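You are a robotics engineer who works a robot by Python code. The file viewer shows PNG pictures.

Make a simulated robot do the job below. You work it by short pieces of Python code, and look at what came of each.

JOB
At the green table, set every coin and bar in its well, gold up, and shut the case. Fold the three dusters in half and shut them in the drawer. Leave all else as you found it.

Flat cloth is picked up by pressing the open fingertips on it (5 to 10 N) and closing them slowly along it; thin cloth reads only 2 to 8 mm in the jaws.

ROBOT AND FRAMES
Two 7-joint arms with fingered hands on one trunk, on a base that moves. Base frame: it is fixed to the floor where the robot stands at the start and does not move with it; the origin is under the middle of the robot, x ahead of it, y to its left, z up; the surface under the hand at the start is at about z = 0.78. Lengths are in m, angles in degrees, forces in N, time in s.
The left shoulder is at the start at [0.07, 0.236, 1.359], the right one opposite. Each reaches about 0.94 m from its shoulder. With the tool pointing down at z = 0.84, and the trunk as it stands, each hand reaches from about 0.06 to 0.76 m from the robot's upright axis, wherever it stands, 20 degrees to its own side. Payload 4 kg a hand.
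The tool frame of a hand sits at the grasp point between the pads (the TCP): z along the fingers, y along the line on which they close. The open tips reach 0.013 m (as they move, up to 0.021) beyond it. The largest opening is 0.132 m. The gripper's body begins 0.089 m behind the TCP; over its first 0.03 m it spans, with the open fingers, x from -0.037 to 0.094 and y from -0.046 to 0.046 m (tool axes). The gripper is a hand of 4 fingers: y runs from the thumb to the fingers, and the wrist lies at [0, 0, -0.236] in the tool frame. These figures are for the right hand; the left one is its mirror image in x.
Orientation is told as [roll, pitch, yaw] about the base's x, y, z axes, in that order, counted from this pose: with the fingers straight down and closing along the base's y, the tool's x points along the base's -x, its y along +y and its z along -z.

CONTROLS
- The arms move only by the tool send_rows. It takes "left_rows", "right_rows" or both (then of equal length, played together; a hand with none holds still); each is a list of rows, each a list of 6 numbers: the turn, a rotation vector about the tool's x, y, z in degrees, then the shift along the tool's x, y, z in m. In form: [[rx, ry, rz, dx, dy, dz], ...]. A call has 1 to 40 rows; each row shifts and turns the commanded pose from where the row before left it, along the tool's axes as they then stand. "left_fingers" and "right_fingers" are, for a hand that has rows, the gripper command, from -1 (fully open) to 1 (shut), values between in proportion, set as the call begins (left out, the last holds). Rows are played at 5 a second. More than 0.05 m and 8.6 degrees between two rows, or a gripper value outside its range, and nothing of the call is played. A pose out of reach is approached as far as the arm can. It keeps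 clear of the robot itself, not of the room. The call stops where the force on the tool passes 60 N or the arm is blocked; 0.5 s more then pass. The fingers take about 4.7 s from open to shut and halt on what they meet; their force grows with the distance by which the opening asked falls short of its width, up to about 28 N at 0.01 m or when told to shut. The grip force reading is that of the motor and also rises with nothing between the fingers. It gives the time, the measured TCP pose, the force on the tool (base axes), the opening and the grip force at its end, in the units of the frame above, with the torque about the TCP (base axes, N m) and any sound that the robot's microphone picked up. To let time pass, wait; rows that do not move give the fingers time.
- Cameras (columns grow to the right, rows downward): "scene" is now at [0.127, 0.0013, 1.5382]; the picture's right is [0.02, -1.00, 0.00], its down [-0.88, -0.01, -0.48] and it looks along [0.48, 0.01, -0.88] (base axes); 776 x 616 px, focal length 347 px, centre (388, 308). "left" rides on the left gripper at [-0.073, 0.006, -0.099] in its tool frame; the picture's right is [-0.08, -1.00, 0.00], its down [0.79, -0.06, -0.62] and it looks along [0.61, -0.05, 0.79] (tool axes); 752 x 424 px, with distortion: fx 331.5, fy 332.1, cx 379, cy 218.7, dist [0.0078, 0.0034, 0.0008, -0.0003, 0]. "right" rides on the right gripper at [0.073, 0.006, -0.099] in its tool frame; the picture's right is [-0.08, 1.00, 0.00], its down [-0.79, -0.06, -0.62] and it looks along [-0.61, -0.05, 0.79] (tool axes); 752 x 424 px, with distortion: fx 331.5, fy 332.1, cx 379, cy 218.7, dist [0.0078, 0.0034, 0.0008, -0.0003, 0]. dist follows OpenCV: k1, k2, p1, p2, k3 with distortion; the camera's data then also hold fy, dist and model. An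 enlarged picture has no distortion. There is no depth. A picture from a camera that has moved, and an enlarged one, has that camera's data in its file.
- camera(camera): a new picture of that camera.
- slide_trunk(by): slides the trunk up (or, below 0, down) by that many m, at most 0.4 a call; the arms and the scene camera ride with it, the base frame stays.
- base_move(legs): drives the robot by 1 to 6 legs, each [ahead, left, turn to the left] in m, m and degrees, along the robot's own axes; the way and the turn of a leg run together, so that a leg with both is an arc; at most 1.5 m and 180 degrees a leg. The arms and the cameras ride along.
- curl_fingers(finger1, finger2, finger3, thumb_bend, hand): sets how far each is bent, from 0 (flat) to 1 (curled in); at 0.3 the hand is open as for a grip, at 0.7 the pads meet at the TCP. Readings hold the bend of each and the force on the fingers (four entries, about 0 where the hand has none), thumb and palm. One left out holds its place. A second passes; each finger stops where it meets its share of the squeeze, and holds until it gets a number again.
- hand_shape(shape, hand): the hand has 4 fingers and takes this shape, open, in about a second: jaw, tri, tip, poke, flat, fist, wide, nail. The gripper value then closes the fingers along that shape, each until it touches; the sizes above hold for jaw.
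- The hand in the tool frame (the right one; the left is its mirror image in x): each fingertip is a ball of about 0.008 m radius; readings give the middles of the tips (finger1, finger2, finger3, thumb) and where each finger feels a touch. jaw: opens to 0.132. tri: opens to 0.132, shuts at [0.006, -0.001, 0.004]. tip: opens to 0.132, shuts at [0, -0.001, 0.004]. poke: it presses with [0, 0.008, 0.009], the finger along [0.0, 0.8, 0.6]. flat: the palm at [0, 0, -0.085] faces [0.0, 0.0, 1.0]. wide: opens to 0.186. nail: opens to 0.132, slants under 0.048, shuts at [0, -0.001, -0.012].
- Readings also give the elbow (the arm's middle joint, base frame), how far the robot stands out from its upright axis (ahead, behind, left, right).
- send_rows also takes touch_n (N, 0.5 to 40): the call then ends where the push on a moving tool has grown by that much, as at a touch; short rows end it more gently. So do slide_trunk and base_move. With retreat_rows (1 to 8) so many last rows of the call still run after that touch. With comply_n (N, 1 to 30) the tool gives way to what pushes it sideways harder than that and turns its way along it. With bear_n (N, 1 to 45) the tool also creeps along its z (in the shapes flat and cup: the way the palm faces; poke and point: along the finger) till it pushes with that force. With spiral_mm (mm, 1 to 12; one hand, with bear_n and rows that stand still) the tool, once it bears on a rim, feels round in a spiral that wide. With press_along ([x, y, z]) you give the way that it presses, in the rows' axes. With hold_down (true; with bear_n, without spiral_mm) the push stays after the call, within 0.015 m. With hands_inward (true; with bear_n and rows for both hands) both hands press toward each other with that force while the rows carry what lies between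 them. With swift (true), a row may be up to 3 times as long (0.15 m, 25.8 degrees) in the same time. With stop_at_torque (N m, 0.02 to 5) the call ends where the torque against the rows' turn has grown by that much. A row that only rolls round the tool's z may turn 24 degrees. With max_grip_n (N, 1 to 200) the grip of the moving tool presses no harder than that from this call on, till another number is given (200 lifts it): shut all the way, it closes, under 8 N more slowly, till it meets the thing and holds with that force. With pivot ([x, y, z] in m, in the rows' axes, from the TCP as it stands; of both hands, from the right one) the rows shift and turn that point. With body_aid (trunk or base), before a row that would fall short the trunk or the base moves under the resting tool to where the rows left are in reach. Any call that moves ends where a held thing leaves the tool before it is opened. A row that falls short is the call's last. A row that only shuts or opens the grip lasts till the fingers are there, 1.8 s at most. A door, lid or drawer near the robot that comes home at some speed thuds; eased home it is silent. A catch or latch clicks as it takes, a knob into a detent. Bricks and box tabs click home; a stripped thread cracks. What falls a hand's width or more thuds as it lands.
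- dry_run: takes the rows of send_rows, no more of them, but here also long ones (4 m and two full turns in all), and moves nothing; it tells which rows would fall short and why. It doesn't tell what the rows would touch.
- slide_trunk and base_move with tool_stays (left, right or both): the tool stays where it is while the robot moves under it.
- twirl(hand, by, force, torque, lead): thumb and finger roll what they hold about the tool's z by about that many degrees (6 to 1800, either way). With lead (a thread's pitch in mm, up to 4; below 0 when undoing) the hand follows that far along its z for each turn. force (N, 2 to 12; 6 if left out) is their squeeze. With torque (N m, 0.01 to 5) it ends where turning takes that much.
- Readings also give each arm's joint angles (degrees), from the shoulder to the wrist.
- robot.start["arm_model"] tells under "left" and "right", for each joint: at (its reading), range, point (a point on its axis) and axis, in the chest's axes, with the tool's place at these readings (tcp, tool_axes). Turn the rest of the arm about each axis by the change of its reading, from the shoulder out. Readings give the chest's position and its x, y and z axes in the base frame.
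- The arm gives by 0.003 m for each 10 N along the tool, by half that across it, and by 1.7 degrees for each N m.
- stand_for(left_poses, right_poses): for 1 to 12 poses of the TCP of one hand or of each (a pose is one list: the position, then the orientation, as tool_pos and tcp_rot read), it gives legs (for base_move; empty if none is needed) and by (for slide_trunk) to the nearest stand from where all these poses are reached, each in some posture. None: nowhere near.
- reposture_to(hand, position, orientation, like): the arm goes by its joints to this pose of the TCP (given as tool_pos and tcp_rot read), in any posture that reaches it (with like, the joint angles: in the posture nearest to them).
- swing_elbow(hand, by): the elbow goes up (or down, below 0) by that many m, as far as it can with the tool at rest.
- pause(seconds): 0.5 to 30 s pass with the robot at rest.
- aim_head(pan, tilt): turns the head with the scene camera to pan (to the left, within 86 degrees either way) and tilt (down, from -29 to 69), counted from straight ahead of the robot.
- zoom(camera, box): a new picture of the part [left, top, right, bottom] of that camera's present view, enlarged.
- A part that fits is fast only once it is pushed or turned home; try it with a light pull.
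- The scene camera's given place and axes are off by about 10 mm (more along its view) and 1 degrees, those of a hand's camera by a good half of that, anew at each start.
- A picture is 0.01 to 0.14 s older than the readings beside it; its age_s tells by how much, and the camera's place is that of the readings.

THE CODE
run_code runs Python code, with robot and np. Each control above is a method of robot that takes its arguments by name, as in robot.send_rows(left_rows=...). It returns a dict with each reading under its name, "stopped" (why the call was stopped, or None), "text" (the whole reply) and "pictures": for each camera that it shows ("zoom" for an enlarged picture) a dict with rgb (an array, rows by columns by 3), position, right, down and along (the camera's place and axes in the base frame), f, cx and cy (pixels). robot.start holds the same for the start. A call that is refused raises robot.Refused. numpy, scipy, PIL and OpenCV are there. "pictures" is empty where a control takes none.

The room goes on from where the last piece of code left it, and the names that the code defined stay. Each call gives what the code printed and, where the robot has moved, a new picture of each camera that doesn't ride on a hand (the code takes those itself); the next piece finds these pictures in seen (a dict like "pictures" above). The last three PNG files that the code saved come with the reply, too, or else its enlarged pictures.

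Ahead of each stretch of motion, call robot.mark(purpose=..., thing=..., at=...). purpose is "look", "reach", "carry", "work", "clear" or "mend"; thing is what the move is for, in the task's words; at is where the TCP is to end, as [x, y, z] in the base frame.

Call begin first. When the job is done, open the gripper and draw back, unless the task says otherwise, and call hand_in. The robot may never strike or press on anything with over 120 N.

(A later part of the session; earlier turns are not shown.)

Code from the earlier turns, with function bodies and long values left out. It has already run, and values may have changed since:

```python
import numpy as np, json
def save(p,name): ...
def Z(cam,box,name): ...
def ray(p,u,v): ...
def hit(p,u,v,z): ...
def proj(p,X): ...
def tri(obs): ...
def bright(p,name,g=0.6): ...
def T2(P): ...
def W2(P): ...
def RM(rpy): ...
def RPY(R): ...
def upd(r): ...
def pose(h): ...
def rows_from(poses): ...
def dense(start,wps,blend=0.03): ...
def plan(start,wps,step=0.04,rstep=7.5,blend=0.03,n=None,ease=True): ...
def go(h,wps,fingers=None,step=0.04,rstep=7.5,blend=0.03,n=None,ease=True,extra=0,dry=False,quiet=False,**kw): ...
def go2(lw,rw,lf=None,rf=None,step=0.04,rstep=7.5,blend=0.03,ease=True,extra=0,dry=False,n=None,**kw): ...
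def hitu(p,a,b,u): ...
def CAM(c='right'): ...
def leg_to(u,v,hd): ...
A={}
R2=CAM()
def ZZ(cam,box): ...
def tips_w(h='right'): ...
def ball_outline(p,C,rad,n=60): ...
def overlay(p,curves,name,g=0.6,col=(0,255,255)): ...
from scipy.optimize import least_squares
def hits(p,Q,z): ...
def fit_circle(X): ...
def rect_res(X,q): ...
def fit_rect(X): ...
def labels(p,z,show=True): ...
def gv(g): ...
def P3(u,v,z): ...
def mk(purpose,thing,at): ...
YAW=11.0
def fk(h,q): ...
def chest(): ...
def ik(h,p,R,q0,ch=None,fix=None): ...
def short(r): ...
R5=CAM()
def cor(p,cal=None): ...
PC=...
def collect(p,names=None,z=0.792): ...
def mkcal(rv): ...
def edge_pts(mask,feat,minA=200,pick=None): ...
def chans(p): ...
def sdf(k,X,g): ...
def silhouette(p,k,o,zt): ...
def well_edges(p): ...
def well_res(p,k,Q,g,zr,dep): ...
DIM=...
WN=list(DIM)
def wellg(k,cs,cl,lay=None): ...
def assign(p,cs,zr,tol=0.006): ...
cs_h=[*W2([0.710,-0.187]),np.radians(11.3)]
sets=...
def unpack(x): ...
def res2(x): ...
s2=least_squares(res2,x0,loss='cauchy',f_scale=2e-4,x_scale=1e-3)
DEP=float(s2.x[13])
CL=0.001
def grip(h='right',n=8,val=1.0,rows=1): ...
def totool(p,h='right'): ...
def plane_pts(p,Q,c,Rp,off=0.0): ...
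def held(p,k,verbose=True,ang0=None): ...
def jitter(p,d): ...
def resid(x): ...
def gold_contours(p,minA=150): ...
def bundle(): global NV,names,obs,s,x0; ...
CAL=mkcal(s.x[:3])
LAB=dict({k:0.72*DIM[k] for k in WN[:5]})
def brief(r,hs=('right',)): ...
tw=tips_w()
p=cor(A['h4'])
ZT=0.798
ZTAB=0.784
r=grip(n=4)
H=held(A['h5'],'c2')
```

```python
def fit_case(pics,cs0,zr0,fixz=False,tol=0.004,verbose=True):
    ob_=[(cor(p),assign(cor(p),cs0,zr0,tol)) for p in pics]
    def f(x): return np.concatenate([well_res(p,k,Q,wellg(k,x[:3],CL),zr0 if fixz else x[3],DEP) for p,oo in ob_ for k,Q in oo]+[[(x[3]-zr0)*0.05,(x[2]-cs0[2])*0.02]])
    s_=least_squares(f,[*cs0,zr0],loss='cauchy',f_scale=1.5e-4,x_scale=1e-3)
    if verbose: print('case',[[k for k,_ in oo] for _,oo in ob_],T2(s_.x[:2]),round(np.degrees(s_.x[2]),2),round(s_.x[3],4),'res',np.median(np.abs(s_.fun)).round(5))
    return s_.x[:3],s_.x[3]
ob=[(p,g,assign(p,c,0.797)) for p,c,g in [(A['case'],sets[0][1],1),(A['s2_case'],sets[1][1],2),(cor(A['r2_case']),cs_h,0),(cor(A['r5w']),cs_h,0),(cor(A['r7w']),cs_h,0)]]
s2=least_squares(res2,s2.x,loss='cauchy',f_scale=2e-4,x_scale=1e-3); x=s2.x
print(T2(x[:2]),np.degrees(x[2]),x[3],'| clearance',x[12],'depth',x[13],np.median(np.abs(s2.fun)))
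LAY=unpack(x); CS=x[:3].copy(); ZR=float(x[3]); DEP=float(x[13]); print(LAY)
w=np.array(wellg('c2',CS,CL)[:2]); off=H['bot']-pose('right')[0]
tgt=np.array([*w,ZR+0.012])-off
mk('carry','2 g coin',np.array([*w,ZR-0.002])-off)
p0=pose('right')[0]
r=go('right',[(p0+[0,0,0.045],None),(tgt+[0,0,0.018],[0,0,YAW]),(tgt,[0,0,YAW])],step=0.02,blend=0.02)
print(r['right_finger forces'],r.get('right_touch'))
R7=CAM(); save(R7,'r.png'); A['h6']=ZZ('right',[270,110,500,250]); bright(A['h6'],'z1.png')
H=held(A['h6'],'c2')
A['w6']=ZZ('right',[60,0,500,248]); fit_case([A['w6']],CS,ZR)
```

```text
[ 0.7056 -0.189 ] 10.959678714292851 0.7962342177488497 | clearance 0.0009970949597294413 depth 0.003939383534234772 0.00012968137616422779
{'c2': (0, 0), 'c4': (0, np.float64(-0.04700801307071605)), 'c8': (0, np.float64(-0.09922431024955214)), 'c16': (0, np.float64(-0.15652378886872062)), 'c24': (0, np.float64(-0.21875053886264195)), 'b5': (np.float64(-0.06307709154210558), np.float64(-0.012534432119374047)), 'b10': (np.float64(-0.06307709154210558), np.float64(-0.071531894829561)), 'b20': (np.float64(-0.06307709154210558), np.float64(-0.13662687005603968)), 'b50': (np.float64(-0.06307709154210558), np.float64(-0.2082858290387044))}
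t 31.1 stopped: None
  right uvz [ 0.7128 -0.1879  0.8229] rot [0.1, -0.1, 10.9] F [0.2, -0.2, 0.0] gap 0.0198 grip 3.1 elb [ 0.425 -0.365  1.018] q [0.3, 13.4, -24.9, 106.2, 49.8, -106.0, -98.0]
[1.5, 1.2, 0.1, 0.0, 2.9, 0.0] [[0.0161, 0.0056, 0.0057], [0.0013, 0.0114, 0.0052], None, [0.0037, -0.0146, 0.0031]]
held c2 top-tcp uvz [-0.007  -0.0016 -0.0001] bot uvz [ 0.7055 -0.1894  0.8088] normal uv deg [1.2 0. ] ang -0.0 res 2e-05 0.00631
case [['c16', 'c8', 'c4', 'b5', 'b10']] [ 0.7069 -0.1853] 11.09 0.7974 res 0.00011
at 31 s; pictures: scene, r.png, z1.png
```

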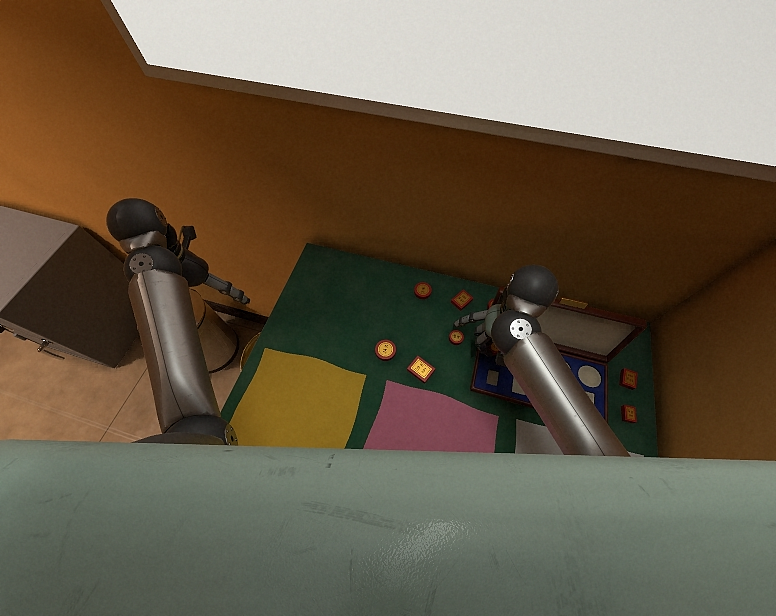

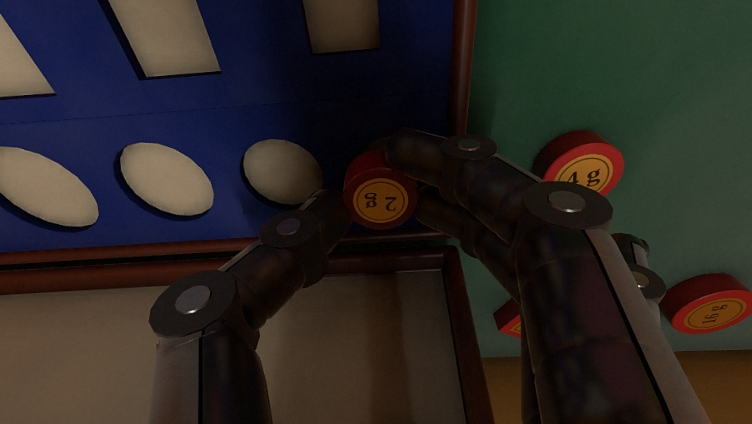

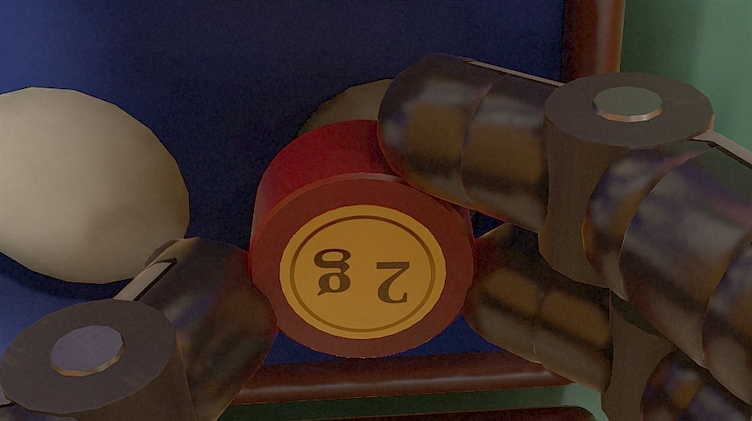

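```python
def outline(k,g,z,n=80):
    if k[0]=='c':
        t=np.linspace(0,2*np.pi,n); return np.stack([g[0]+g[2]/2*np.cos(t),g[1]+g[2]/2*np.sin(t),np.full(n,z)],1)
    c,s_=np.cos(g[2]),np.sin(g[2]); return np.array([[g[0]+c*a*g[3]/2-s_*b*g[4]/2,g[1]+s_*a*g[3]/2+c*b*g[4]/2,z] for a,b in [(1,1),(1,-1),(-1,-1),(-1,1),(1,1)]])
def show_case(p,cs,zr,name,extra=[]):
    q=cor(p); overlay(p,[proj(q,outline(k,wellg(k,cs,CL),zr)) for k in WN]+[proj(q,e) for e in extra],name,0.5)
cs1,zr1=fit_case([A['w6']],CS,ZR)
show_case(A['w6'],cs1,zr1,'z1.png'); show_case(A['h6'],cs1,zr1,'z2.png')
for nm in ('r2_case','r5w','r7w'): fit_case([A[nm]],CS,ZR)
for o in labels(cor(R7),ZT): pass
A['w6b']=ZZ('right',[330,130,590,330]); bright(A['w6b'],'z3.png',0.45)
```

```text
case [['c16', 'c8', 'c4', 'b5', 'b10']] [ 0.7069 -0.1853] 11.09 0.7974 res 0.00011
case [['c16', 'c8', 'c4', 'c2', 'b5', 'b10']] [ 0.7055 -0.189 ] 10.99 0.7963 res 9e-05
case [['c4', 'c2']] [ 0.7052 -0.1891] 11.01 0.7957 res 8e-05
case [['c4', 'c2']] [ 0.7059 -0.1889] 10.63 0.7964 res 8e-05
   {'kind': 'c', 'xy': array([0.8062, 0.1596]), 'd': np.float64(0.0313), 'e': np.float64(0.0001)} uv [0.8218 0.0028]
   {'kind': 'c', 'xy': array([ 0.7462, -0.0495]), 'd': np.float64(0.025), 'e': np.float64(0.0001)} uv [ 0.7231 -0.1909]
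   {'kind': 'c', 'xy': array([0.7247, 0.0359]), 'd': np.float64(0.0239), 'e': np.float64(0.0)} uv [ 0.7183 -0.1031]
at 31 s; pictures: z1.png, z2.png, z3.png
```

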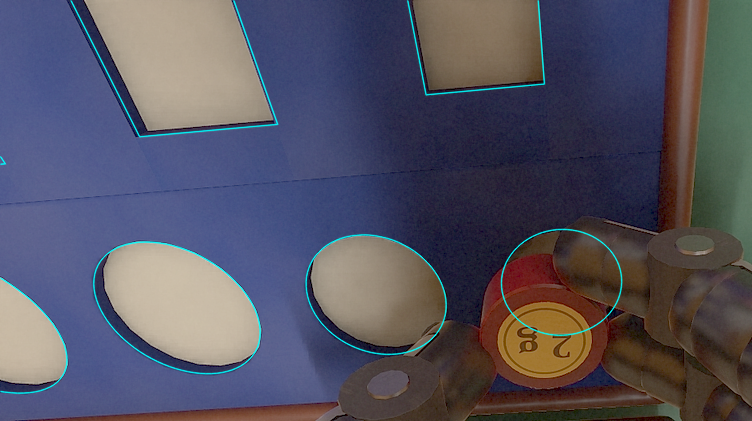

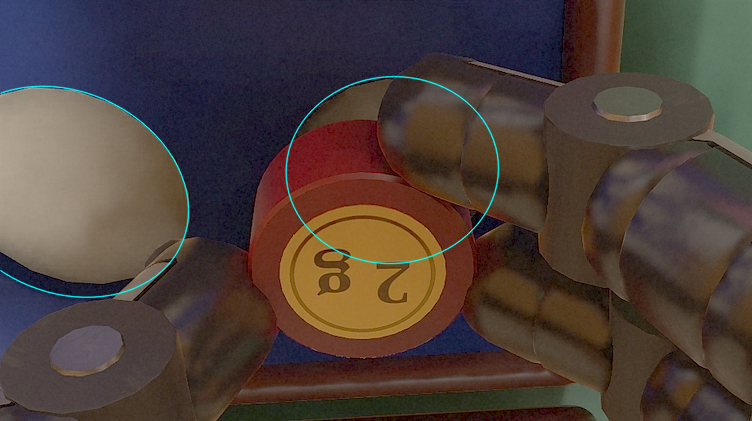

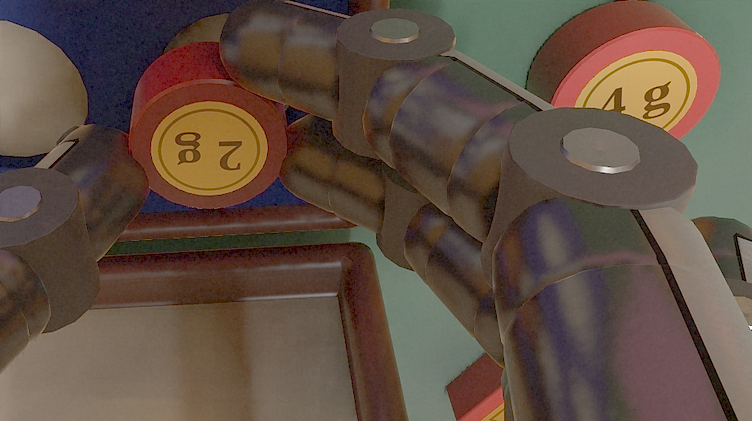

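```python
CAL0=CAL.copy()
def mkcal(rv): return np.concatenate([rv,np.array([-0.0028,-0.0024,-0.0023])-np.cross(rv,[0,-0.005,0.128])])
PC['c2a']=(0.7525,-0.030); PC['c2']=(0.7195,-0.0315)
GR=[dict(l=[A['r2_pieces']],w=[A['r2_case']],b=0),dict(l=[A['r4']],w=[],b=0),dict(l=[A['r5']],w=[A['r5w']],b=1),dict(l=[A['r6']],w=[],b=1),dict(l=[A['r7']],w=[A['r7w']],b=1),dict(l=[A['r8'],A['h4']][:1],w=[],b=1),dict(l=[A['h4']],w=[],b=1),dict(l=[A['w6b'],R7],w=[A['w6']],b=1)]
LO=[];WO=[]
for i,g in enumerate(GR):
    for p in g['l']:
        for k,o in collect(p,z=ZT).items():
            if k[0]=='c': LO.append((i,p,k,o['Q'][::4]))
    for p in g['w']:
        for k,Q in assign(cor(p),CS,ZR,0.005): WO.append((i,p,k,Q[::2]))
SO=[(p,g,[(k,Q[::2]) for k,Q in oo]) for p,g,oo in ob[:2]]
names=sorted({k for _,_,k,_ in LO}); NG=len(GR); print([(i,k) for i,_,k,_ in LO])
def res3(x):
    # 0:23 as in res2 ; 23:26 cal rot ; 26 ztop ; 27:29 base shift ; 29 edge bias; then jitter, pieces
    lay=unpack(x); cal=mkcal(x[23:26]); J=x[30:30+6*NG].reshape(NG,6).copy(); b=30+6*NG; out=[(J[:,:3]/4e-4).ravel(),(J[:,3:]/0.002).ravel(),x[23:26]/0.015,x[27:29]/0.002,[x[29]/0.05]]
    for i,g in enumerate(GR):
        if g['b']==0: J[i,:2]+=x[27:29]
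    for i,p,k,Q in LO:
        q=jitter(cor(p,cal),J[i]); j=b+2*names.index(k); e=sdf(k,hits(q,Q,x[26]),[x[j],x[j+1],LAB[k.rstrip('a')]])
        out.append(e*q['f']/0.15/0.3/np.sqrt(len(Q)/12))
    for i,p,k,Q in WO:
        q=jitter(cor(p,cal),J[i]); e=well_res(q,k,Q,wellg(k,x[:3],x[12],lay),x[3],x[13])-x[29]/q['f']; out.append(e*q['f']/0.2/0.6/np.sqrt(len(Q)/12))
    for p,g,oo in SO:
        for k,Q in oo: out.append((well_res(p,k,Q,wellg(k,x[4*g:4*g+3],x[12],lay),x[4*g+3],x[13])-5*x[29]/p['f'])/3e-4/np.sqrt(len(Q)/12))
    return np.concatenate(out)
x0=np.concatenate([s2.x,CAL[:3],[ZT,0,0,0],np.zeros(6*NG)]+[W2(PC[k]) for k in names])
s3=least_squares(res3,x0,x_scale=1e-3,loss='soft_l1',max_nfev=40); x=s3.x; sd=np.sqrt(np.diag(np.linalg.inv(s3.jac.T@s3.jac)))
print('cost',s3.cost,'case',T2(x[:2]),np.degrees(x[2]),x[3],sd[:4],'cl',x[12],sd[12],'dep',x[13]); print('cal',np.degrees(x[23:26]),np.degrees(sd[23:26]),'zt',x[26],x[27:30]); print(unpack(x)); print(x[30:30+6*NG].reshape(NG,6)*1000)
```

```text
[(0, 'c16'), (0, 'c2a'), (0, 'c4'), (1, 'c2a'), (1, 'c4'), (2, 'c2a'), (2, 'c4'), (3, 'c2a'), (3, 'c4'), (4, 'c4'), (4, 'c2'), (5, 'c4'), (5, 'c2'), (6, 'c2'), (7, 'c4'), (7, 'c16'), (7, 'c4')]
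cost 84.23800005104883 case [ 0.7056 -0.1852] 11.359063232272344 0.800959556590261 [0.0004 0.0003 0.0031 0.0003] cl 0.0006216601239465794 6.112467407929887e-05 dep 0.004156168158001668
cal [-0.2892 -0.0773 -0.3753] [0.0766 0.1199 0.1458] zt 0.7987001925657197 [0.     0.001  0.0491]
{'c2': (0, 0), 'c4': (0, np.float64(-0.04608377564656771)), 'c8': (0, np.float64(-0.09721619131355887)), 'c16': (0, np.float64(-0.1535531766906612)), 'c24': (0, np.float64(-0.21491791344463063)), 'b5': (np.float64(-0.061959818234832154), np.float64(-0.012302335862134865)), 'b10': (np.float64(-0.061959818234832154), np.float64(-0.07043752301133482)), 'b20': (np.float64(-0.061959818234832154), np.float64(-0.1341257125868733)), 'b50': (np.float64(-0.061959818234832154), np.float64(-0.20457560067377303))}
[[ 0.0453  0.2971 -0.1922  1.2956 -0.9027  0.1031]
 [-0.0443 -0.2369 -0.0485 -0.698   0.4246  0.1228]
 [ 0.4439  0.4099 -0.1593 -0.2593 -1.2048 -0.6298]
 [-0.1114 -0.0658 -0.0202 -0.6055  0.5154  0.2308]
 [-0.0078 -0.3184 -0.0462  0.7485  0.4954  0.5114]
 [ 0.0949 -0.0419  0.0589 -0.0474 -0.0022 -0.0003]
 [-0.3092 -0.1449  0.0566  0.002   0.59   -0.1794]
 [-0.0308  0.1892  0.5387 -0.3211 -0.2009 -0.098 ]]
at 31 s; pictures: none, as the robot has not moved
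```

```python
CAL=mkcal(x[23:26]); LAY=unpack(x); CS=x[:3].copy(); ZR=float(x[3]); DEP=float(x[13]); CL=float(x[12]); EB=float(x[29])
def fit_case(pics,cs0,zr0,fixz=False,tol=0.004,verbose=True):
    ob_=[(cor(p),assign(cor(p),cs0,zr0,tol)) for p in pics]
    def f(x): return np.concatenate([well_res(p,k,Q,wellg(k,x[:3],CL),zr0 if fixz else x[3],DEP)-EB/p['f'] for p,oo in ob_ for k,Q in oo]+[[(x[3]-zr0)*0.05,(x[2]-cs0[2])*0.02]])
    s_=least_squares(f,[*cs0,zr0],loss='cauchy',f_scale=1.5e-4,x_scale=1e-3)
    if verbose: print('case',[[k for k,_ in oo] for _,oo in ob_],T2(s_.x[:2]),round(np.degrees(s_.x[2]),2),round(s_.x[3],4),'res',np.median(np.abs(s_.fun)).round(5))
    return s_.x[:3],s_.x[3]
H=held(A['h6'],'c2'); cs1,zr1=fit_case([A['w6']],CS,ZR)
d=np.array([*wellg('c2',cs1,CL)[:2],zr1+0.003])-H['bot']; print(T2(d))
r=go('right',[(pose('right')[0]+d,None)],step=0.004,extra=1)
A['h7']=ZZ('right',[270,110,500,250]); A['w7']=ZZ('right',[60,0,500,248])
H=held(A['h7'],'c2'); cs1,zr1=fit_case([A['w7']],CS,ZR)
print('to well',T2(np.array([*wellg('c2',cs1,CL)[:2],zr1])-H['bot']))
show_case(A['h7'],cs1,zr1,'z1.png',[outline('c',[*H['bot'][:2],0.028],H['bot'][2])])
```

```text
held c2 top-tcp uvz [-0.007  -0.0016 -0.0001] bot uvz [ 0.7055 -0.1895  0.8088] normal uv deg [1.1 0.2] ang 0.0 res 2e-05 0.00631
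case [['c16', 'c8', 'c4', 'b5', 'b10']] [ 0.7055 -0.1853] 11.4 0.8004 res 5e-05
[-0.      0.0042 -0.0054]
t 31.9 stopped: None
  right uvz [ 0.7125 -0.1839  0.8171] rot [0.0, 0.0, 10.9] F [0.1, -0.4, -0.2] gap 0.0198 grip 2.8 elb [ 0.424 -0.361  1.017] q [0.3, 12.5, -25.1, 105.1, 49.7, -105.0, -98.0]
held c2 top-tcp uvz [-0.0069 -0.0015 -0.0002] bot uvz [ 0.7052 -0.1855  0.803 ] normal uv deg [1.4 0.3] ang -0.0 res 2e-05 0.0036
case [['c16', 'c8', 'c4', 'b5', 'b10']] [ 0.7055 -0.1851] 11.4 0.8005 res 5e-05
to well [ 0.0003  0.0004 -0.0025]
at 32 s; pictures: scene, z1.png
```

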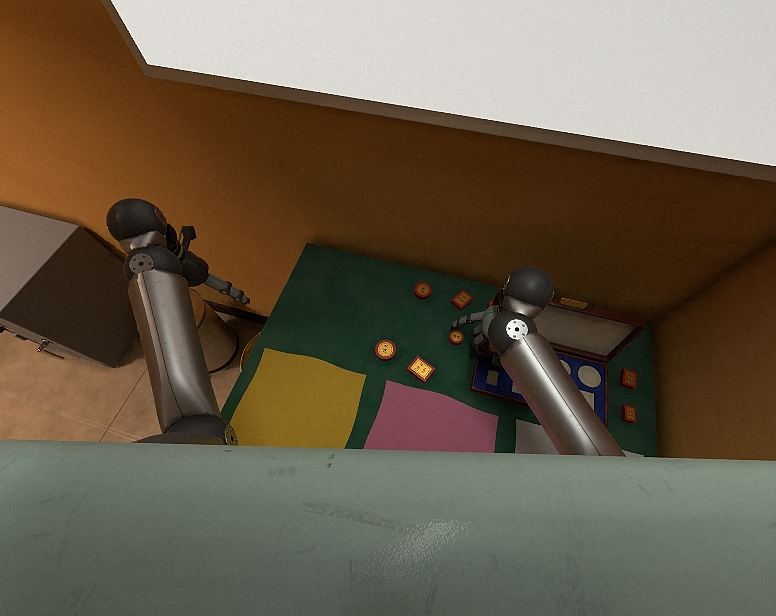

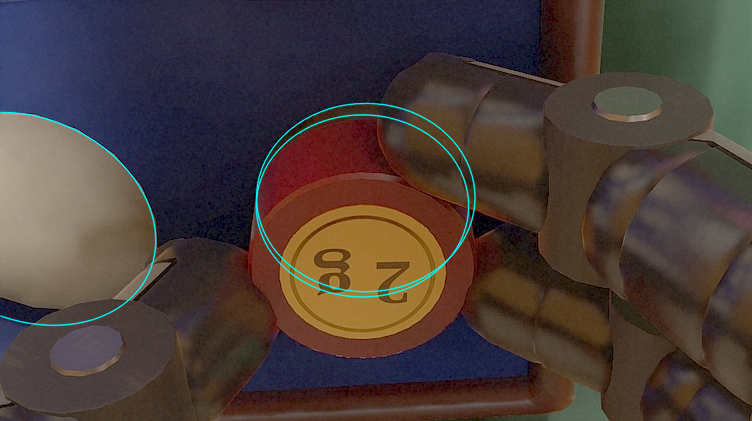

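```python
def shift_rows(h,dw_list):
    R=pose(h)[1]; return [[0.,0.,0.,*map(float,R.T@np.array(d))] for d in dw_list]
rows=shift_rows('right',[W2([0.0001,0.0004,-0.001])]+[[0,0,-0.0008]]*8)
r=upd(robot.send_rows(right_rows=rows,touch_n=1.5)); brief(r); print(r['right_finger forces'],r.get('right_touch'))
A['h8']=ZZ('right',[270,110,500,250]); A['w8']=ZZ('right',[60,0,500,248])
H=held(A['h8'],'c2'); cs1,zr1=fit_case([A['w8']],CS,ZR)
print('to well',T2(np.array([*wellg('c2',cs1,CL)[:2],zr1])-H['bot'])); bright(A['h8'],'z1.png',0.45)
```

```text
t 33.4 stopped: stopped in row 5 (right hand): the force on the tool changed by as much as was asked; the commanded pose now lies on the row's line, as far along as the tool got
  right uvz [ 0.7128 -0.1829  0.8156] rot [0.0, -0.1, 10.9] F [-0.1, -0.4, 0.1] gap 0.02 grip 3.1 elb [ 0.423 -0.358  1.017] q [0.2, 12.2, -24.9, 104.8, 49.6, -104.7, -98.1]
  !! stopped in row 5 (right hand): the force on the tool changed by as much as was asked; the commanded pose now lies on the row's line, as far along as the tool got
[1.3, 1.6, 0.0, 0.0, 2.8, 0.0] [[0.0168, 0.0061, 0.0044], [0.0006, 0.0119, 0.0059], None, [0.0038, -0.0154, 0.0038]]
held c2 top-tcp uvz [-0.0071 -0.0019  0.0001] bot uvz [ 0.7053 -0.1847  0.8018] normal uv deg [ 1.4 -0.2] ang -0.0 res 3e-05 0.00428
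case [['c16', 'c8', 'c4', 'b5', 'b10']] [ 0.7056 -0.1851] 11.41 0.8005 res 5e-05
to well [ 0.0002 -0.0004 -0.0013]
at 33 s; pictures: scene, z1.png
```

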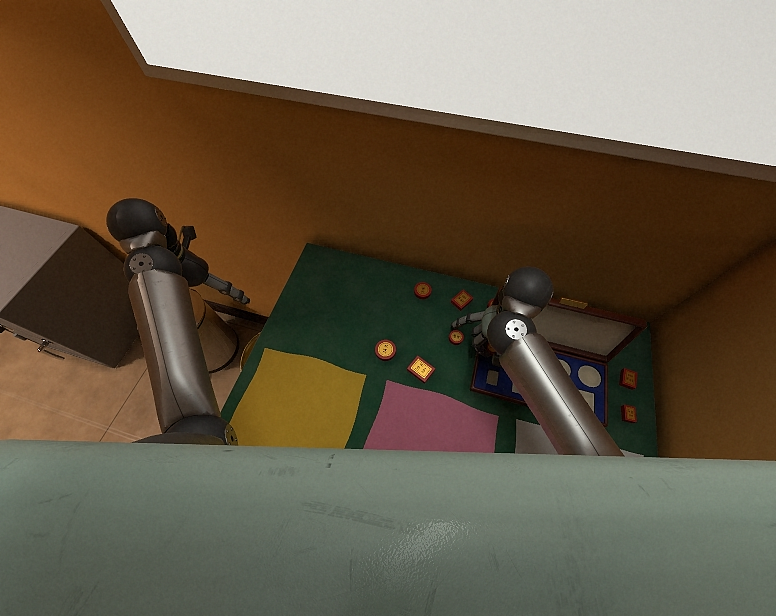

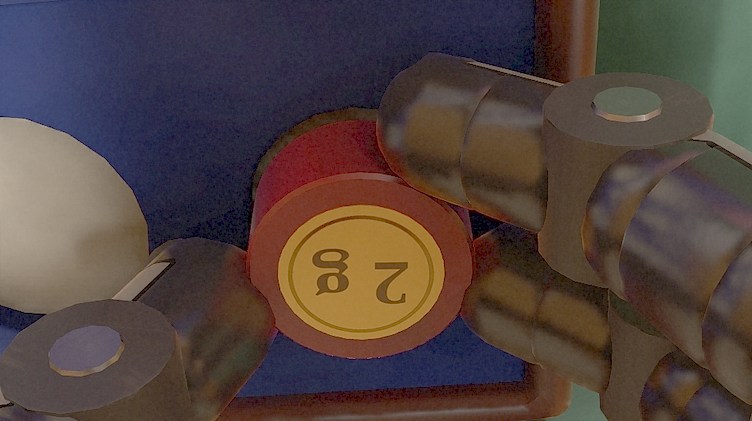

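```python
mk('clear','2 g coin',pose('right')[0]+[0,0,0.04])
r=upd(robot.send_rows(right_rows=[[0.]*6]*3,right_fingers=gv(0.034))); brief(r); print(r['right_finger forces'],r.get('right_touch'),r['right_fingertips'])
A['h9']=ZZ('right',[270,110,500,250]); A['w9']=ZZ('right',[60,0,500,248])
H=held(A['h9'],'c2'); cs1,zr1=fit_case([A['w9']],CS,ZR)
print('to well',T2(np.array([*wellg('c2',cs1,CL)[:2],zr1])-H['bot'])); bright(A['h9'],'z1.png',0.45)
```

```text
t 35.5 stopped: None
  right uvz [ 0.7132 -0.1829  0.8174] rot [0.2, 0.0, 10.9] F [0.5, -1.4, 4.6] gap 0.0375 grip 0.0 elb [ 0.423 -0.358  1.017] q [0.3, 12.2, -24.7, 105.0, 49.6, -105.0, -98.3]
[4.3, 0.1, 0.1, 0.1, 0.0, 0.0] [[0.0229, 0.0241, 0.0132], None, None, None] [[0.0229, 0.0251, 0.0041], [-0.0007, 0.0315, 0.0076], [-0.0231, 0.0987, -0.0092], [0.0, -0.0275, 0.0042]]
held c2 top-tcp uvz [-0.0067 -0.0023 -0.0074] bot uvz [ 0.7067 -0.1853  0.796 ] normal uv deg [-0.9  0.2] ang 0.0 res 3e-05 0.0002
case [['c16', 'c8', 'c4', 'b5', 'b10']] [ 0.7056 -0.185 ] 11.42 0.8006 res 5e-05
to well [-0.0012  0.0003  0.0046]
at 35 s; pictures: scene, z1.png
```

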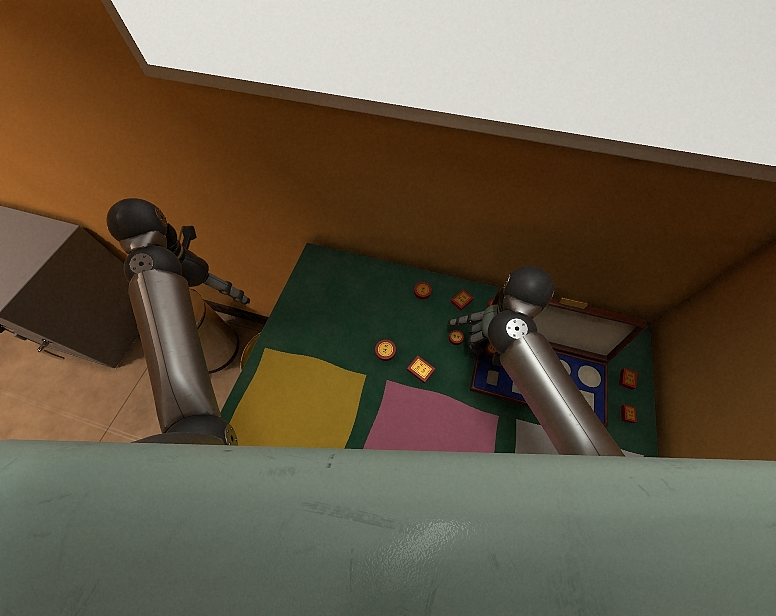

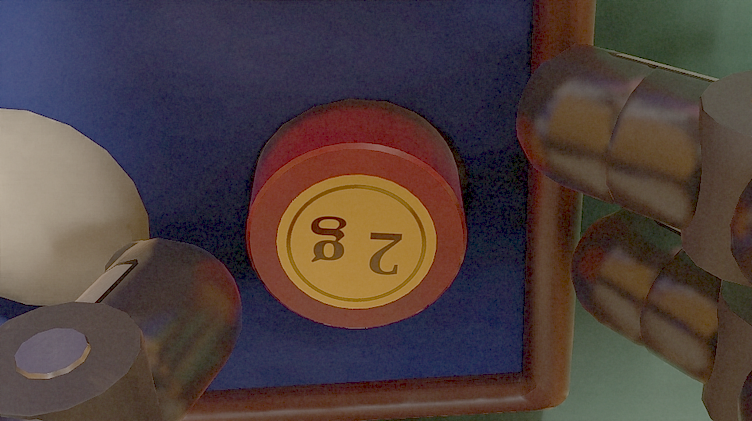

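```python
CS=cs1.copy(); ZR=zr1
def hitv(p,a,b,v):
    o,d=ray(p,a,b); o=T2(o); d=T2(d); return o+d*(v-o[1])/d[1]
def C2(P):
    P=np.asarray(P,float); c,s_=np.cos(CS[2]),np.sin(CS[2]); x,y=P[...,0]-CS[0],P[...,1]-CS[1]; return np.stack([c*x+s_*y,-s_*x+c*y,P[...,2]],-1)
def fromC(P):
    P=np.asarray(P,float); c,s_=np.cos(CS[2]),np.sin(CS[2]); return np.stack([CS[0]+c*P[...,0]-s_*P[...,1],CS[1]+s_*P[...,0]+c*P[...,1],P[...,2]],-1)
q=cor(A['h9'])
print('inner left',C2(hit(q,530,100,ZR)),'inner back',C2(hit(q,400,381,ZR)),'outer left',C2(hit(q,590,100,0.801)),'outer back',C2(hit(q,400,417,0.802)))
def hit_tool(p,t,R,a,b,xx):
    o,d=ray(cor(p),a,b); o=R.T@(o-t); d=R.T@d; return o+d*(xx-o[0])/d[0]
t7,R7r=np.array(P3(0.7128,-0.1879,0.8229)),RM([0.1,-0.1,10.9])
for n,(a,b,xx) in dict(f1d=(469,144,0.033),f1m=(567,202,0.034),thd=(287,226,0.011),thm=(192,298,0.012)).items(): print('closed',n,hit_tool(R7,t7,R7r,a,b,xx))
t5,R5r=np.array(P3(0.7407,-0.0464,0.8692)),RM([0,0.1,11])
for n,(a,b,xx) in dict(f2d=(523,208,0.010),f2m=(602,285,0.011),thd=(262,229,0.011),thm=(170,306,0.012)).items(): print('46mm',n,hit_tool(R5,t5,R5r,a,b,xx))
t2,R2r=np.array([0.7187,0.0713,0.9007]),RM([0,0.1,11.4])
for n,(a,b,xx) in dict(f1d=(642,144,0.033),f1m=(686,218,0.034),thd=(169,236,0.011),thm=(159,312,0.012)).items(): print('open',n,hit_tool(R2,t2,R2r,a,b,xx))
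R9=CAM(); bright(R9,'r.png',0.5); bright(R5,'z1.png',0.5)
A['s9']=ZZ('scene',[450,270,670,440]); bright(A['s9'],'z2.png',0.6)
```

```text
inner left [-0.0126  0.0226  0.8006] inner back [0.0328 0.0038 0.8006] outer left [-0.0122  0.03    0.801 ] outer back [0.0391 0.0034 0.802 ]
closed f1d [ 0.033   0.0258 -0.0106]
closed f1m [ 0.034   0.0394 -0.0419]
closed thd [ 0.011  -0.0316 -0.0161]
closed thm [ 0.012  -0.0494 -0.0447]
46mm f2d [ 0.01    0.0448 -0.0121]
46mm f2m [ 0.011   0.0523 -0.0453]
46mm thd [ 0.011  -0.0396 -0.0168]
46mm thm [ 0.012  -0.0542 -0.0467]
open f1d [ 0.033   0.0696 -0.0169]
open f1m [ 0.034   0.0584 -0.0486]
open thd [ 0.011  -0.0701 -0.0176]
open thm [ 0.012  -0.0562 -0.0483]
at 35 s; pictures: r.png, z1.png, z2.png
```

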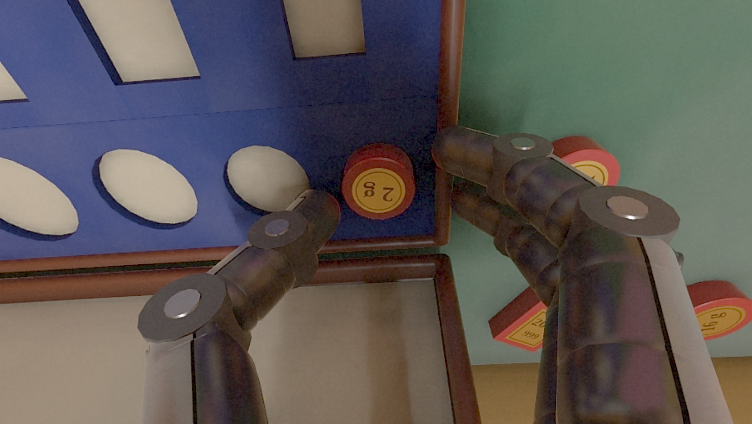

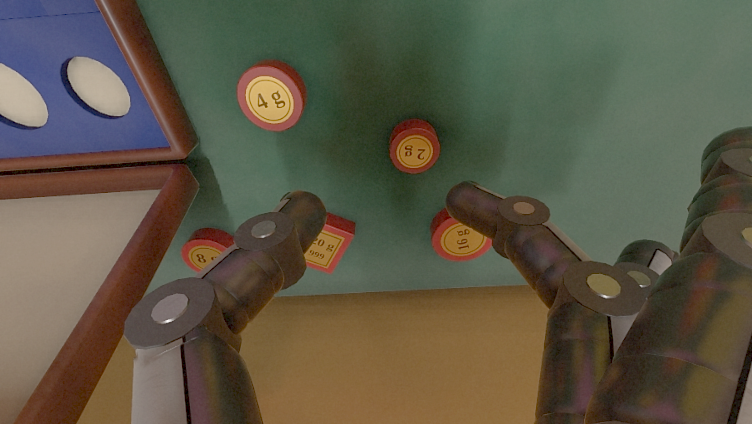

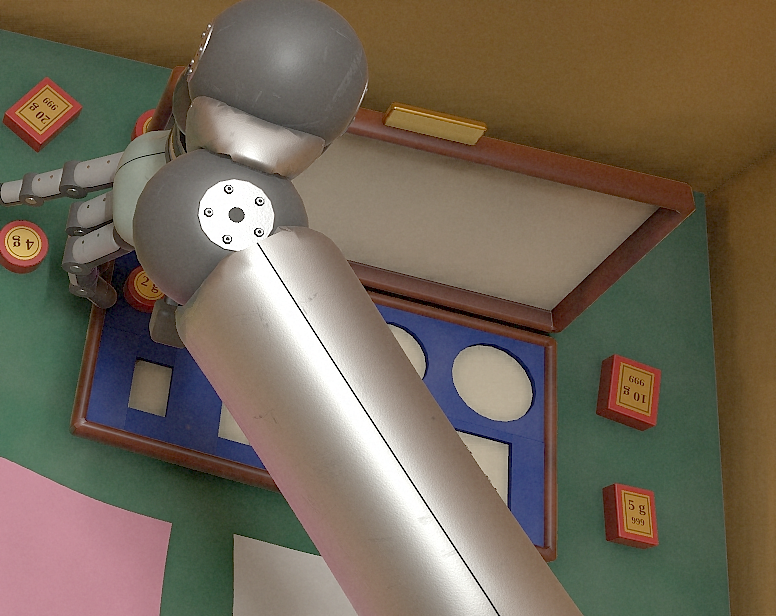

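```python
def hitCv(p,a,b,v):
    o,d=ray(p,a,b); o1=C2(o); d1=C2(o+d)-o1; return o1+d1*(v-o1[1])/d1[1]
q=cor(R5); print('back edge',[hitCv(q,a,b,0.0300) for a,b in [(198,188),(160,266),(81,422)]])
q=cor(R9); print('frame front inner edge',[hitCv(q,a,b,0.0226) for a,b in [(437,272),(457,420)]])
q=cor(R2); print('R2 back',[hitCv(q,a,b,0.0300) for a,b in [(258,183),(228,280)]])
# scene camera: resect on the wells in the present enlarged picture, then read the lid's top corners
p=A['s9']; O=np.array(p['position'])
for z in (0.92,0.93,0.94,0.95): print(z,C2(hit(p,174,68,z)),C2(hit(p,695,186,z)),C2(hit(p,690,212,z)))
print('ref w5',C2(hit(p,494,382,ZR)),'r1',C2(hit(p,149,388,ZR)),'case near-left',C2(hit(p,72,433,0.803)),'near right',C2(hit(p,556,560,0.803)),'far right',C2(hit(p,557,336,0.803)))
print('table far right',C2(hit(p,705,194,ZTAB)),C2(hit(p,0,32,ZTAB)),'right edge',C2(hit(p,723,600,ZTAB)))
q=cor(R5); print('table far edge by hand cam',C2(hit(q,400,291,ZTAB)))
print('c8',C2(np.array([*collect(A['r2_pieces'],z=ZT).get('c8',{'xy':W2([0.825,-0.181])})['xy'],ZT])))
```

```text
back edge [array([0.0543, 0.03  , 0.8084]), array([0.0648, 0.03  , 0.8593]), array([0.0767, 0.03  , 0.9209])]
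frame front inner edge [array([0.0439, 0.0226, 0.8136]), array([0.06  , 0.0226, 0.8681])]
R2 back [array([0.0506, 0.03  , 0.8092]), array([0.0668, 0.03  , 0.8804])]
0.92 [0.1031 0.0028 0.92  ] [ 0.1033 -0.2897  0.92  ] [ 0.0854 -0.2858  0.92  ]
0.93 [0.096  0.0048 0.93  ] [ 0.0962 -0.283   0.93  ] [ 0.0786 -0.2792  0.93  ]
0.94 [0.0889 0.0067 0.94  ] [ 0.0892 -0.2764  0.94  ] [ 0.0718 -0.2726  0.94  ]
0.95 [0.0819 0.0087 0.95  ] [ 0.0821 -0.2697  0.95  ] [ 0.065  -0.2659  0.95  ]
ref w5 [ 0.0104 -0.2392  0.8006] r1 [-0.0509 -0.0337  0.8006] case near-left [-0.0924  0.008   0.803 ] near right [-0.0908 -0.2724  0.803 ] far right [ 0.0509 -0.2763  0.803 ]
table far right [ 0.1949 -0.3869  0.784 ] [0.1962 0.1037 0.784 ] right edge [-0.0818 -0.3759  0.784 ]
table far edge by hand cam [0.1832 0.141  0.784 ]
c8 [0.1195 0.0031 0.798 ]
at 35 s; pictures: none, as the robot has not moved
```

```python
def seg(a,b,r0,r1,n=7): return [(*(np.array(a)+(np.array(b)-np.array(a))*t),r0+(r1-r0)*t) for t in np.linspace(0,1,n)]
def finger(x,y):
    if y>0.09: d=(0.092,-0.030); m=(0.068,-0.055); tz=-0.012
    else:
        d=(np.interp(y,[0.0094,0.0314,0.074],[0.0258,0.0448,0.0696]),np.interp(y,[0.0094,0.0314,0.074],[-0.0106,-0.0121,-0.0169])); m=(np.interp(y,[0.0094,0.0314,0.074],[0.0394,0.0523,0.0584]),-0.045); tz=0.0052
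    return seg((x,y,tz),(x,*d),0.0087,0.009)+seg((x,*d),(x,*m),0.009,0.011)+seg((x,*m),(x,0.035,-0.09),0.011,0.011)
def thumb(y):
    a=-y; d=(-np.interp(a,[0.0224,0.0333,0.076],[0.0316,0.0396,0.0701]),-0.0168); m=(-np.interp(a,[0.0224,0.0333,0.076],[0.0494,0.0542,0.0562]),-0.046)
    return seg((0,y,0.0038),(0,*d),0.0095,0.010)+seg((0,*d),(0,*m),0.010,0.012)+seg((0,*m),(0,-0.033,-0.09),0.012,0.012)
def hand_pts(y1,y2,yt,y3=0.1):
    P=finger(0.023,y1)+finger(0,y2)+finger(-0.023,y3)+thumb(yt); nf=len(P)
    for z in np.linspace(-0.097,-0.13,4):
        for x in np.linspace(-0.032,0.032,5):
            for y in (-0.038,0.038): P.append((x,y,z,0.008))
        for y in np.linspace(-0.038,0.038,5):
            for x in (-0.032,0.032): P.append((x,y,z,0.008))
    P+=seg((0.04,0.006,-0.115),(0.078,0.006,-0.105),0.012,0.018)+seg((0,0,-0.14),(0,0,-0.236),0.037,0.047)
    return np.array(P),nf
def sbox(P,c,h): 
    q=np.abs(P-np.array(c))-np.array(h); return np.linalg.norm(np.maximum(q,0),axis=1)+np.minimum(q.max(1),0)
def obst(P,filled):
    o={}
    for k in filled:
        a,b=LAY[k]
        if k[0]=='c':
            q=np.stack([np.hypot(P[:,0]-a,P[:,1]-b)-DIM[k]/2,P[:,2]-0.8102],1); o[k]=np.linalg.norm(np.maximum(q,0),axis=1)+np.minimum(q.max(1),0)
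        else: o[k]=sbox(P,(a,b,0.80),(DIM[k][0]/2,DIM[k][1]/2,0.0102))
    def bar(ax,c): return np.hypot(P[:,ax]-c,P[:,2]-0.8002)-0.004
    o['rimL']=bar(1,0.0266); o['rimR']=bar(1,-0.2515); o['rimB']=bar(0,0.0368); o['rimF']=bar(0,-0.0996)
    th=np.radians(11.8); Q=P-np.array([0.0405,0,0.807]); Q=np.stack([Q[:,0]*np.cos(th)-Q[:,2]*np.sin(th),Q[:,1],Q[:,0]*np.sin(th)+Q[:,2]*np.cos(th)],1)
    o['lid']=sbox(Q,(0.007,-0.1125,0.066),(0.007,0.143,0.068)); o['wall']=0.205-P[:,0]; o['wallR']=P[:,1]+0.375
    return o
def clear(tcp,R,hp,filled,skip=()):
    P=tcp+hp[:,:3]@R.T; o=obst(P,filled); d={k:float((v-hp[:,3]).min()) for k,v in o.items() if k not in skip}; return d
def grip_geo(k,op=0.0):
    if k[0]=='c':
        r_=DIM[k]/2; cx=0.007; y2=-0.002+np.sqrt((r_+0.0075)**2-cx**2); y1=-0.002+np.sqrt((r_+0.0075)**2-(0.023-cx)**2); yt=-0.002-np.sqrt((r_+0.009)**2-cx**2)
        if op: y1=y2=r_+op+0.008; yt=-(r_+op+0.0095)
        return cx,-0.002,y1,y2,yt
    w_=DIM[k][1]/2+op; return 0.009,0,w_+0.008,w_+0.008,-w_-0.0095
def scan(k,filled,yaws):
    for yw in yaws:
        R=RM([0,0,yw]); s_=''
        for op in (0,0.002):
            cx,cy,y1,y2,yt=grip_geo(k,op); hp,_=hand_pts(y1,y2,yt); tcp=np.array([*LAY[k],ZR+0.0145])-R@np.array([cx,cy,0])
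            d=clear(tcp,R,hp,filled); ks=sorted(d,key=d.get)[:3]; s_+=' | '+' '.join(f'{a}:{d[a]*1000:.1f}' for a in ks)
        print(k,yw,s_)
ys=range(-40,61,10)
scan('c4',['c2'],ys); scan('c16',['c2','c4'],[-10,0,10]); scan('c24',['c2','c4','c16'],ys); scan('c8',['c2','c4','c16','c24'],ys)
for k,f in [('b20',[]),('b50',['b20']),('b10',['b20']),('b5',['b10'])]: scan(k,WN[:5]+f,[0,180])
```

```text
c4 -40  | lid:-15.7 c2:-2.2 rimB:6.6 | lid:-15.7 c2:-7.5 rimB:3.6
c4 -30  | lid:-17.9 c2:-2.2 rimB:8.9 | lid:-17.9 c2:-9.0 rimB:6.4
c4 -20  | lid:-15.7 c2:-0.7 rimB:11.7 | lid:-15.7 c2:-7.9 rimB:9.9
c4 -10  | lid:-3.4 c2:1.6 rimB:15.0 | c2:-5.1 lid:-3.4 rimB:14.1
c4 0  | c2:-1.2 lid:11.2 rimB:15.0 | c2:-5.0 lid:11.2 rimB:15.0
c4 10  | c2:-2.5 lid:9.4 rimB:14.4 | c2:-6.2 lid:9.4 rimB:14.2
c4 20  | c2:-2.4 lid:5.2 rimB:11.0 | c2:-6.0 lid:5.2 rimB:10.5
c4 30  | c2:-0.8 lid:2.5 rimB:8.0 | c2:-3.7 lid:2.5 rimB:7.4
c4 40  | lid:1.2 c2:2.2 rimB:5.7 | c2:0.6 lid:1.2 rimB:4.9
c4 50  | lid:-2.6 rimB:4.0 c2:6.1 | lid:-3.1 rimB:3.1 c2:5.6
c4 60  | lid:-6.4 rimB:2.9 c2:10.2 | lid:-7.0 rimB:2.0 c2:10.7
c16 -10  | lid:-11.2 rimB:14.1 c4:27.8 | lid:-11.2 rimB:13.3 c4:27.8
c16 0  | lid:5.7 c4:13.2 rimB:15.0 | lid:5.7 c4:13.2 rimB:15.0
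c16 10  | c4:8.2 lid:9.4 rimB:13.6 | c4:8.2 lid:9.4 rimB:13.4
c24 -40  | lid:-15.7 c16:-0.6 rimR:-0.2 | lid:-15.7 c16:-4.3 rimR:-0.7
c24 -30  | lid:-17.9 c16:-2.0 rimR:-1.3 | lid:-17.9 c16:-7.6 rimR:-1.7
c24 -20  | lid:-16.4 rimR:-1.8 c16:-1.7 | lid:-16.4 c16:-8.0 rimR:-2.1
c24 -10  | lid:-11.2 rimR:-1.9 c16:0.4 | lid:-11.2 c16:-5.7 rimR:-2.2
c24 0  | rimR:-1.6 c16:-1.1 lid:5.7 | c16:-4.9 rimR:-2.0 lid:5.7
c24 10  | c16:-2.2 rimR:-0.9 lid:9.4 | c16:-5.9 rimR:-1.4 lid:9.4
c24 20  | c16:-1.5 rimR:0.6 lid:5.2 | c16:-5.1 rimR:-0.1 lid:5.2
c24 30  | c16:1.0 lid:2.5 rimR:2.9 | c16:-1.7 rimR:2.2 lid:2.5
c24 40  | lid:0.6 rimB:1.9 c16:5.3 | lid:0.5 rimB:1.4 c16:3.7
c24 50  | lid:-4.9 rimB:-0.1 rimR:10.4 | lid:-4.9 rimB:-0.6 rimR:9.7
c24 60  | lid:-9.0 rimB:-1.2 rimR:15.2 | lid:-9.1 rimB:-1.6 rimR:14.7
c8 -40  | lid:-15.7 c4:-1.9 c16:2.4 | lid:-15.7 c4:-6.5 c16:1.7
c8 -30  | lid:-17.9 c4:-2.3 c16:-0.6 | lid:-17.9 c4:-8.8 c16:-1.6
c8 -20  | lid:-16.4 c16:-2.3 c4:-1.3 | lid:-16.4 c4:-8.1 c16:-3.6
c8 -10  | lid:-11.2 c16:-2.4 c4:1.3 | lid:-11.2 c4:-5.5 c16:-3.8
c8 0  | c4:-1.3 c16:-1.0 lid:5.7 | c4:-5.1 c16:-2.2 lid:5.7
c8 10  | c4:-2.4 c16:1.8 c2:8.2 | c4:-6.1 c16:0.7 c2:8.2
c8 20  | c4:-2.2 lid:5.2 c16:5.6 | c4:-5.8 c16:4.7 lid:5.2
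c8 30  | c4:-0.3 lid:2.5 rimB:6.9 | c4:-3.1 lid:2.5 rimB:6.4
c8 40  | lid:1.2 c4:3.2 rimB:4.4 | lid:1.2 c4:1.6 rimB:3.7
c8 50  | lid:-3.5 rimB:2.5 c4:7.5 | lid:-3.9 rimB:1.7 c4:7.0
c8 60  | lid:-7.4 rimB:1.3 c4:12.1 | lid:-7.9 rimB:0.5 c4:12.5
b20 0  | rimF:12.8 c4:14.4 c16:22.4 | rimF:12.8 c4:14.4 c16:22.7
b20 180  | rimF:14.8 c16:18.1 rimR:19.3 | rimF:14.8 c16:18.4 rimR:19.3
b50 0  | rimR:7.1 b20:10.7 c8:11.9 | rimR:5.5 b20:9.3 c8:11.9
b50 180  | rimR:8.1 b20:13.3 rimF:14.8 | rimR:6.5 b20:11.6 rimF:14.8
b10 0  | b20:12.1 rimF:12.8 rimL:14.3 | b20:10.4 rimF:12.8 rimL:14.3
b10 180  | b20:9.5 rimF:14.8 c8:20.4 | b20:8.1 rimF:14.8 c8:20.3
b5 0  | rimL:8.4 b10:11.6 rimF:12.8 | rimL:7.1 b10:10.5 rimF:12.8
b5 180  | rimL:8.0 b10:9.4 rimF:14.8 | rimL:6.3 b10:8.2 rimF:14.8
at 35 s; pictures: none, as the robot has not moved
```

```python
PC.pop('c2a'); PC.pop('c2')
PC.update(c24=(0.643,0.045),b50=(0.621,-0.046),c16=(0.821,0.003),b20=(0.821,-0.098),c8=(0.825,-0.181),c4=(0.718,-0.103),b5=(0.655,-0.487),b10=(0.736,-0.489))
GZ=0.0157   # TCP height over the table for a grasp
def grasp_xy(k,xy,yaw):
    cx,cy=(0.0065,-0.001) if k[0]=='c' else (0.006,0.0)
    return np.array(xy)-(RM([0,0,yaw])@np.array([cx,cy,0]))[:2]
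def look_piece(k,name='z1.png'):
    c=np.array([*W2(PC[k]),ZT]); px=proj(CAM(),c); p=ZZ('right',[px[0]-125,max(px[1]-72,0),px[0]+125,max(px[1]-72,0)+141]); bright(p,name,0.6); q=cor(p)
    o=min([o for o in labels(q,ZT,False)],key=lambda o:np.linalg.norm(o['xy']-c[:2]))
    z=ZT
    if k[0]=='c':
        z=q['position'][2]-(q['position'][2]-ZT)*LAB[k]/o['d']
        cc,_=fit_circle(hits(q,o['Q'],z)); o['xy']=cc[:2]
    o['z']=z; o['pic']=p
    print('look',k,T2(o['xy']),'ztop',round(z,4),{a:round(float(o[a]),4) for a in ('d','ang','L','W','e') if a in o}); return o
yaw=YAW+24; g=grasp_xy('c24',W2(PC['c24']),yaw); p0=pose('right')[0]
mk('reach','24 g coin',[*g,ZTAB+GZ])
r=go('right',[(p0+[0,0,0.035],None),(np.array([*g,0.852]),[0,0,yaw]),(np.array([*g,0.826]),[0,0,yaw])],step=0.03,blend=0.025,fingers=gv(0.04))
o=look_piece('c24')
```

```text
t 38.2 stopped: None
  right uvz [0.647  0.0486 0.8242] rot [-0.3, -0.2, 35.2] F [0.0, -0.3, 0.1] gap 0.0403 grip 0.1 elb [ 0.461 -0.245  1.025] q [12.6, -2.5, -50.5, 90.3, 37.5, -102.8, -85.8]
look c24 [0.6412 0.045 ] ztop 0.7984 {'d': 0.0347, 'e': 0.0}
at 38 s; pictures: scene, z1.png
```

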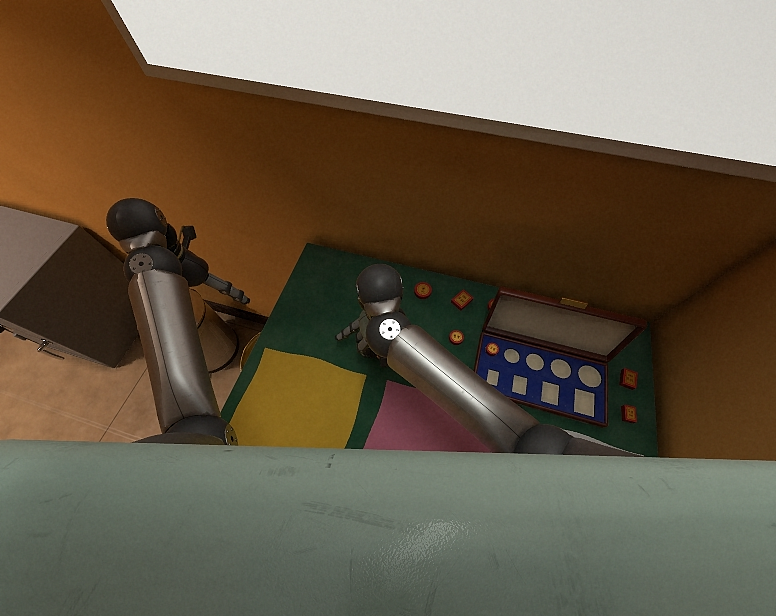

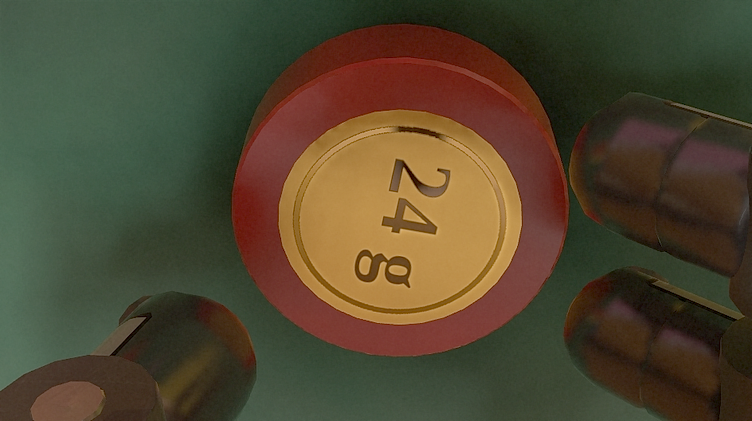

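```python
def down_grip(k,o,yaw,opening,n=4,val=1.0,step=0.006,dz=0.0):
    g=grasp_xy(k,o['xy'],yaw); z=o['z']-0.0144+GZ+dz
    r=go('right',[(np.array([*g,z+0.014]),[0,0,yaw]),(np.array([*g,z]),[0,0,yaw])],fingers=gv(opening),step=step,blend=0.004)
    r=grip(n=n,val=val); print(r.get('right_touch'))
    p=ZZ('right',[260,105,510,246]); bright(p,'z1.png'); return held(p,k)
H=down_grip('c24',o,yaw,0.060,step=0.004)
```

```text
t 40.0 stopped: None
  right uvz [0.6463 0.0481 0.799 ] rot [0.1, -0.1, 35.1] F [0.1, -0.2, 0.0] gap 0.0595 grip 0.1 elb [ 0.445 -0.24   1.023] q [10.2, -4.1, -47.7, 86.9, 36.4, -98.1, -87.5]
t 41.9 stopped: None
  right uvz [0.6466 0.0481 0.7992] rot [0.1, -0.2, 35.1] F [0.2, -0.1, 0.0] gap 0.0398 grip 3.9 elb [ 0.445 -0.24   1.023] q [10.3, -4.1, -47.7, 87.0, 36.4, -98.1, -87.6]
  ff [1.6, 2.1, 0.0, 0.0, 3.8, 0.1] [[0.0226, 0.0253, 0.0054], [-0.0002, 0.0293, 0.0054], [-0.0229, 0.0944, -0.0055], [0.0, -0.0305, 0.0037]]
[[0.0196, 0.0188, 0.0056], [0.0006, 0.0229, 0.0054], None, [0.0014, -0.0231, 0.0047]]
held c24 top-tcp uvz [-0.0051 -0.002  -0.0011] bot uvz [0.6416 0.0461 0.7841] normal uv deg [-0.6  0.1] ang -0.0 res 3e-05 0.00803
at 42 s; pictures: scene, z1.png
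```

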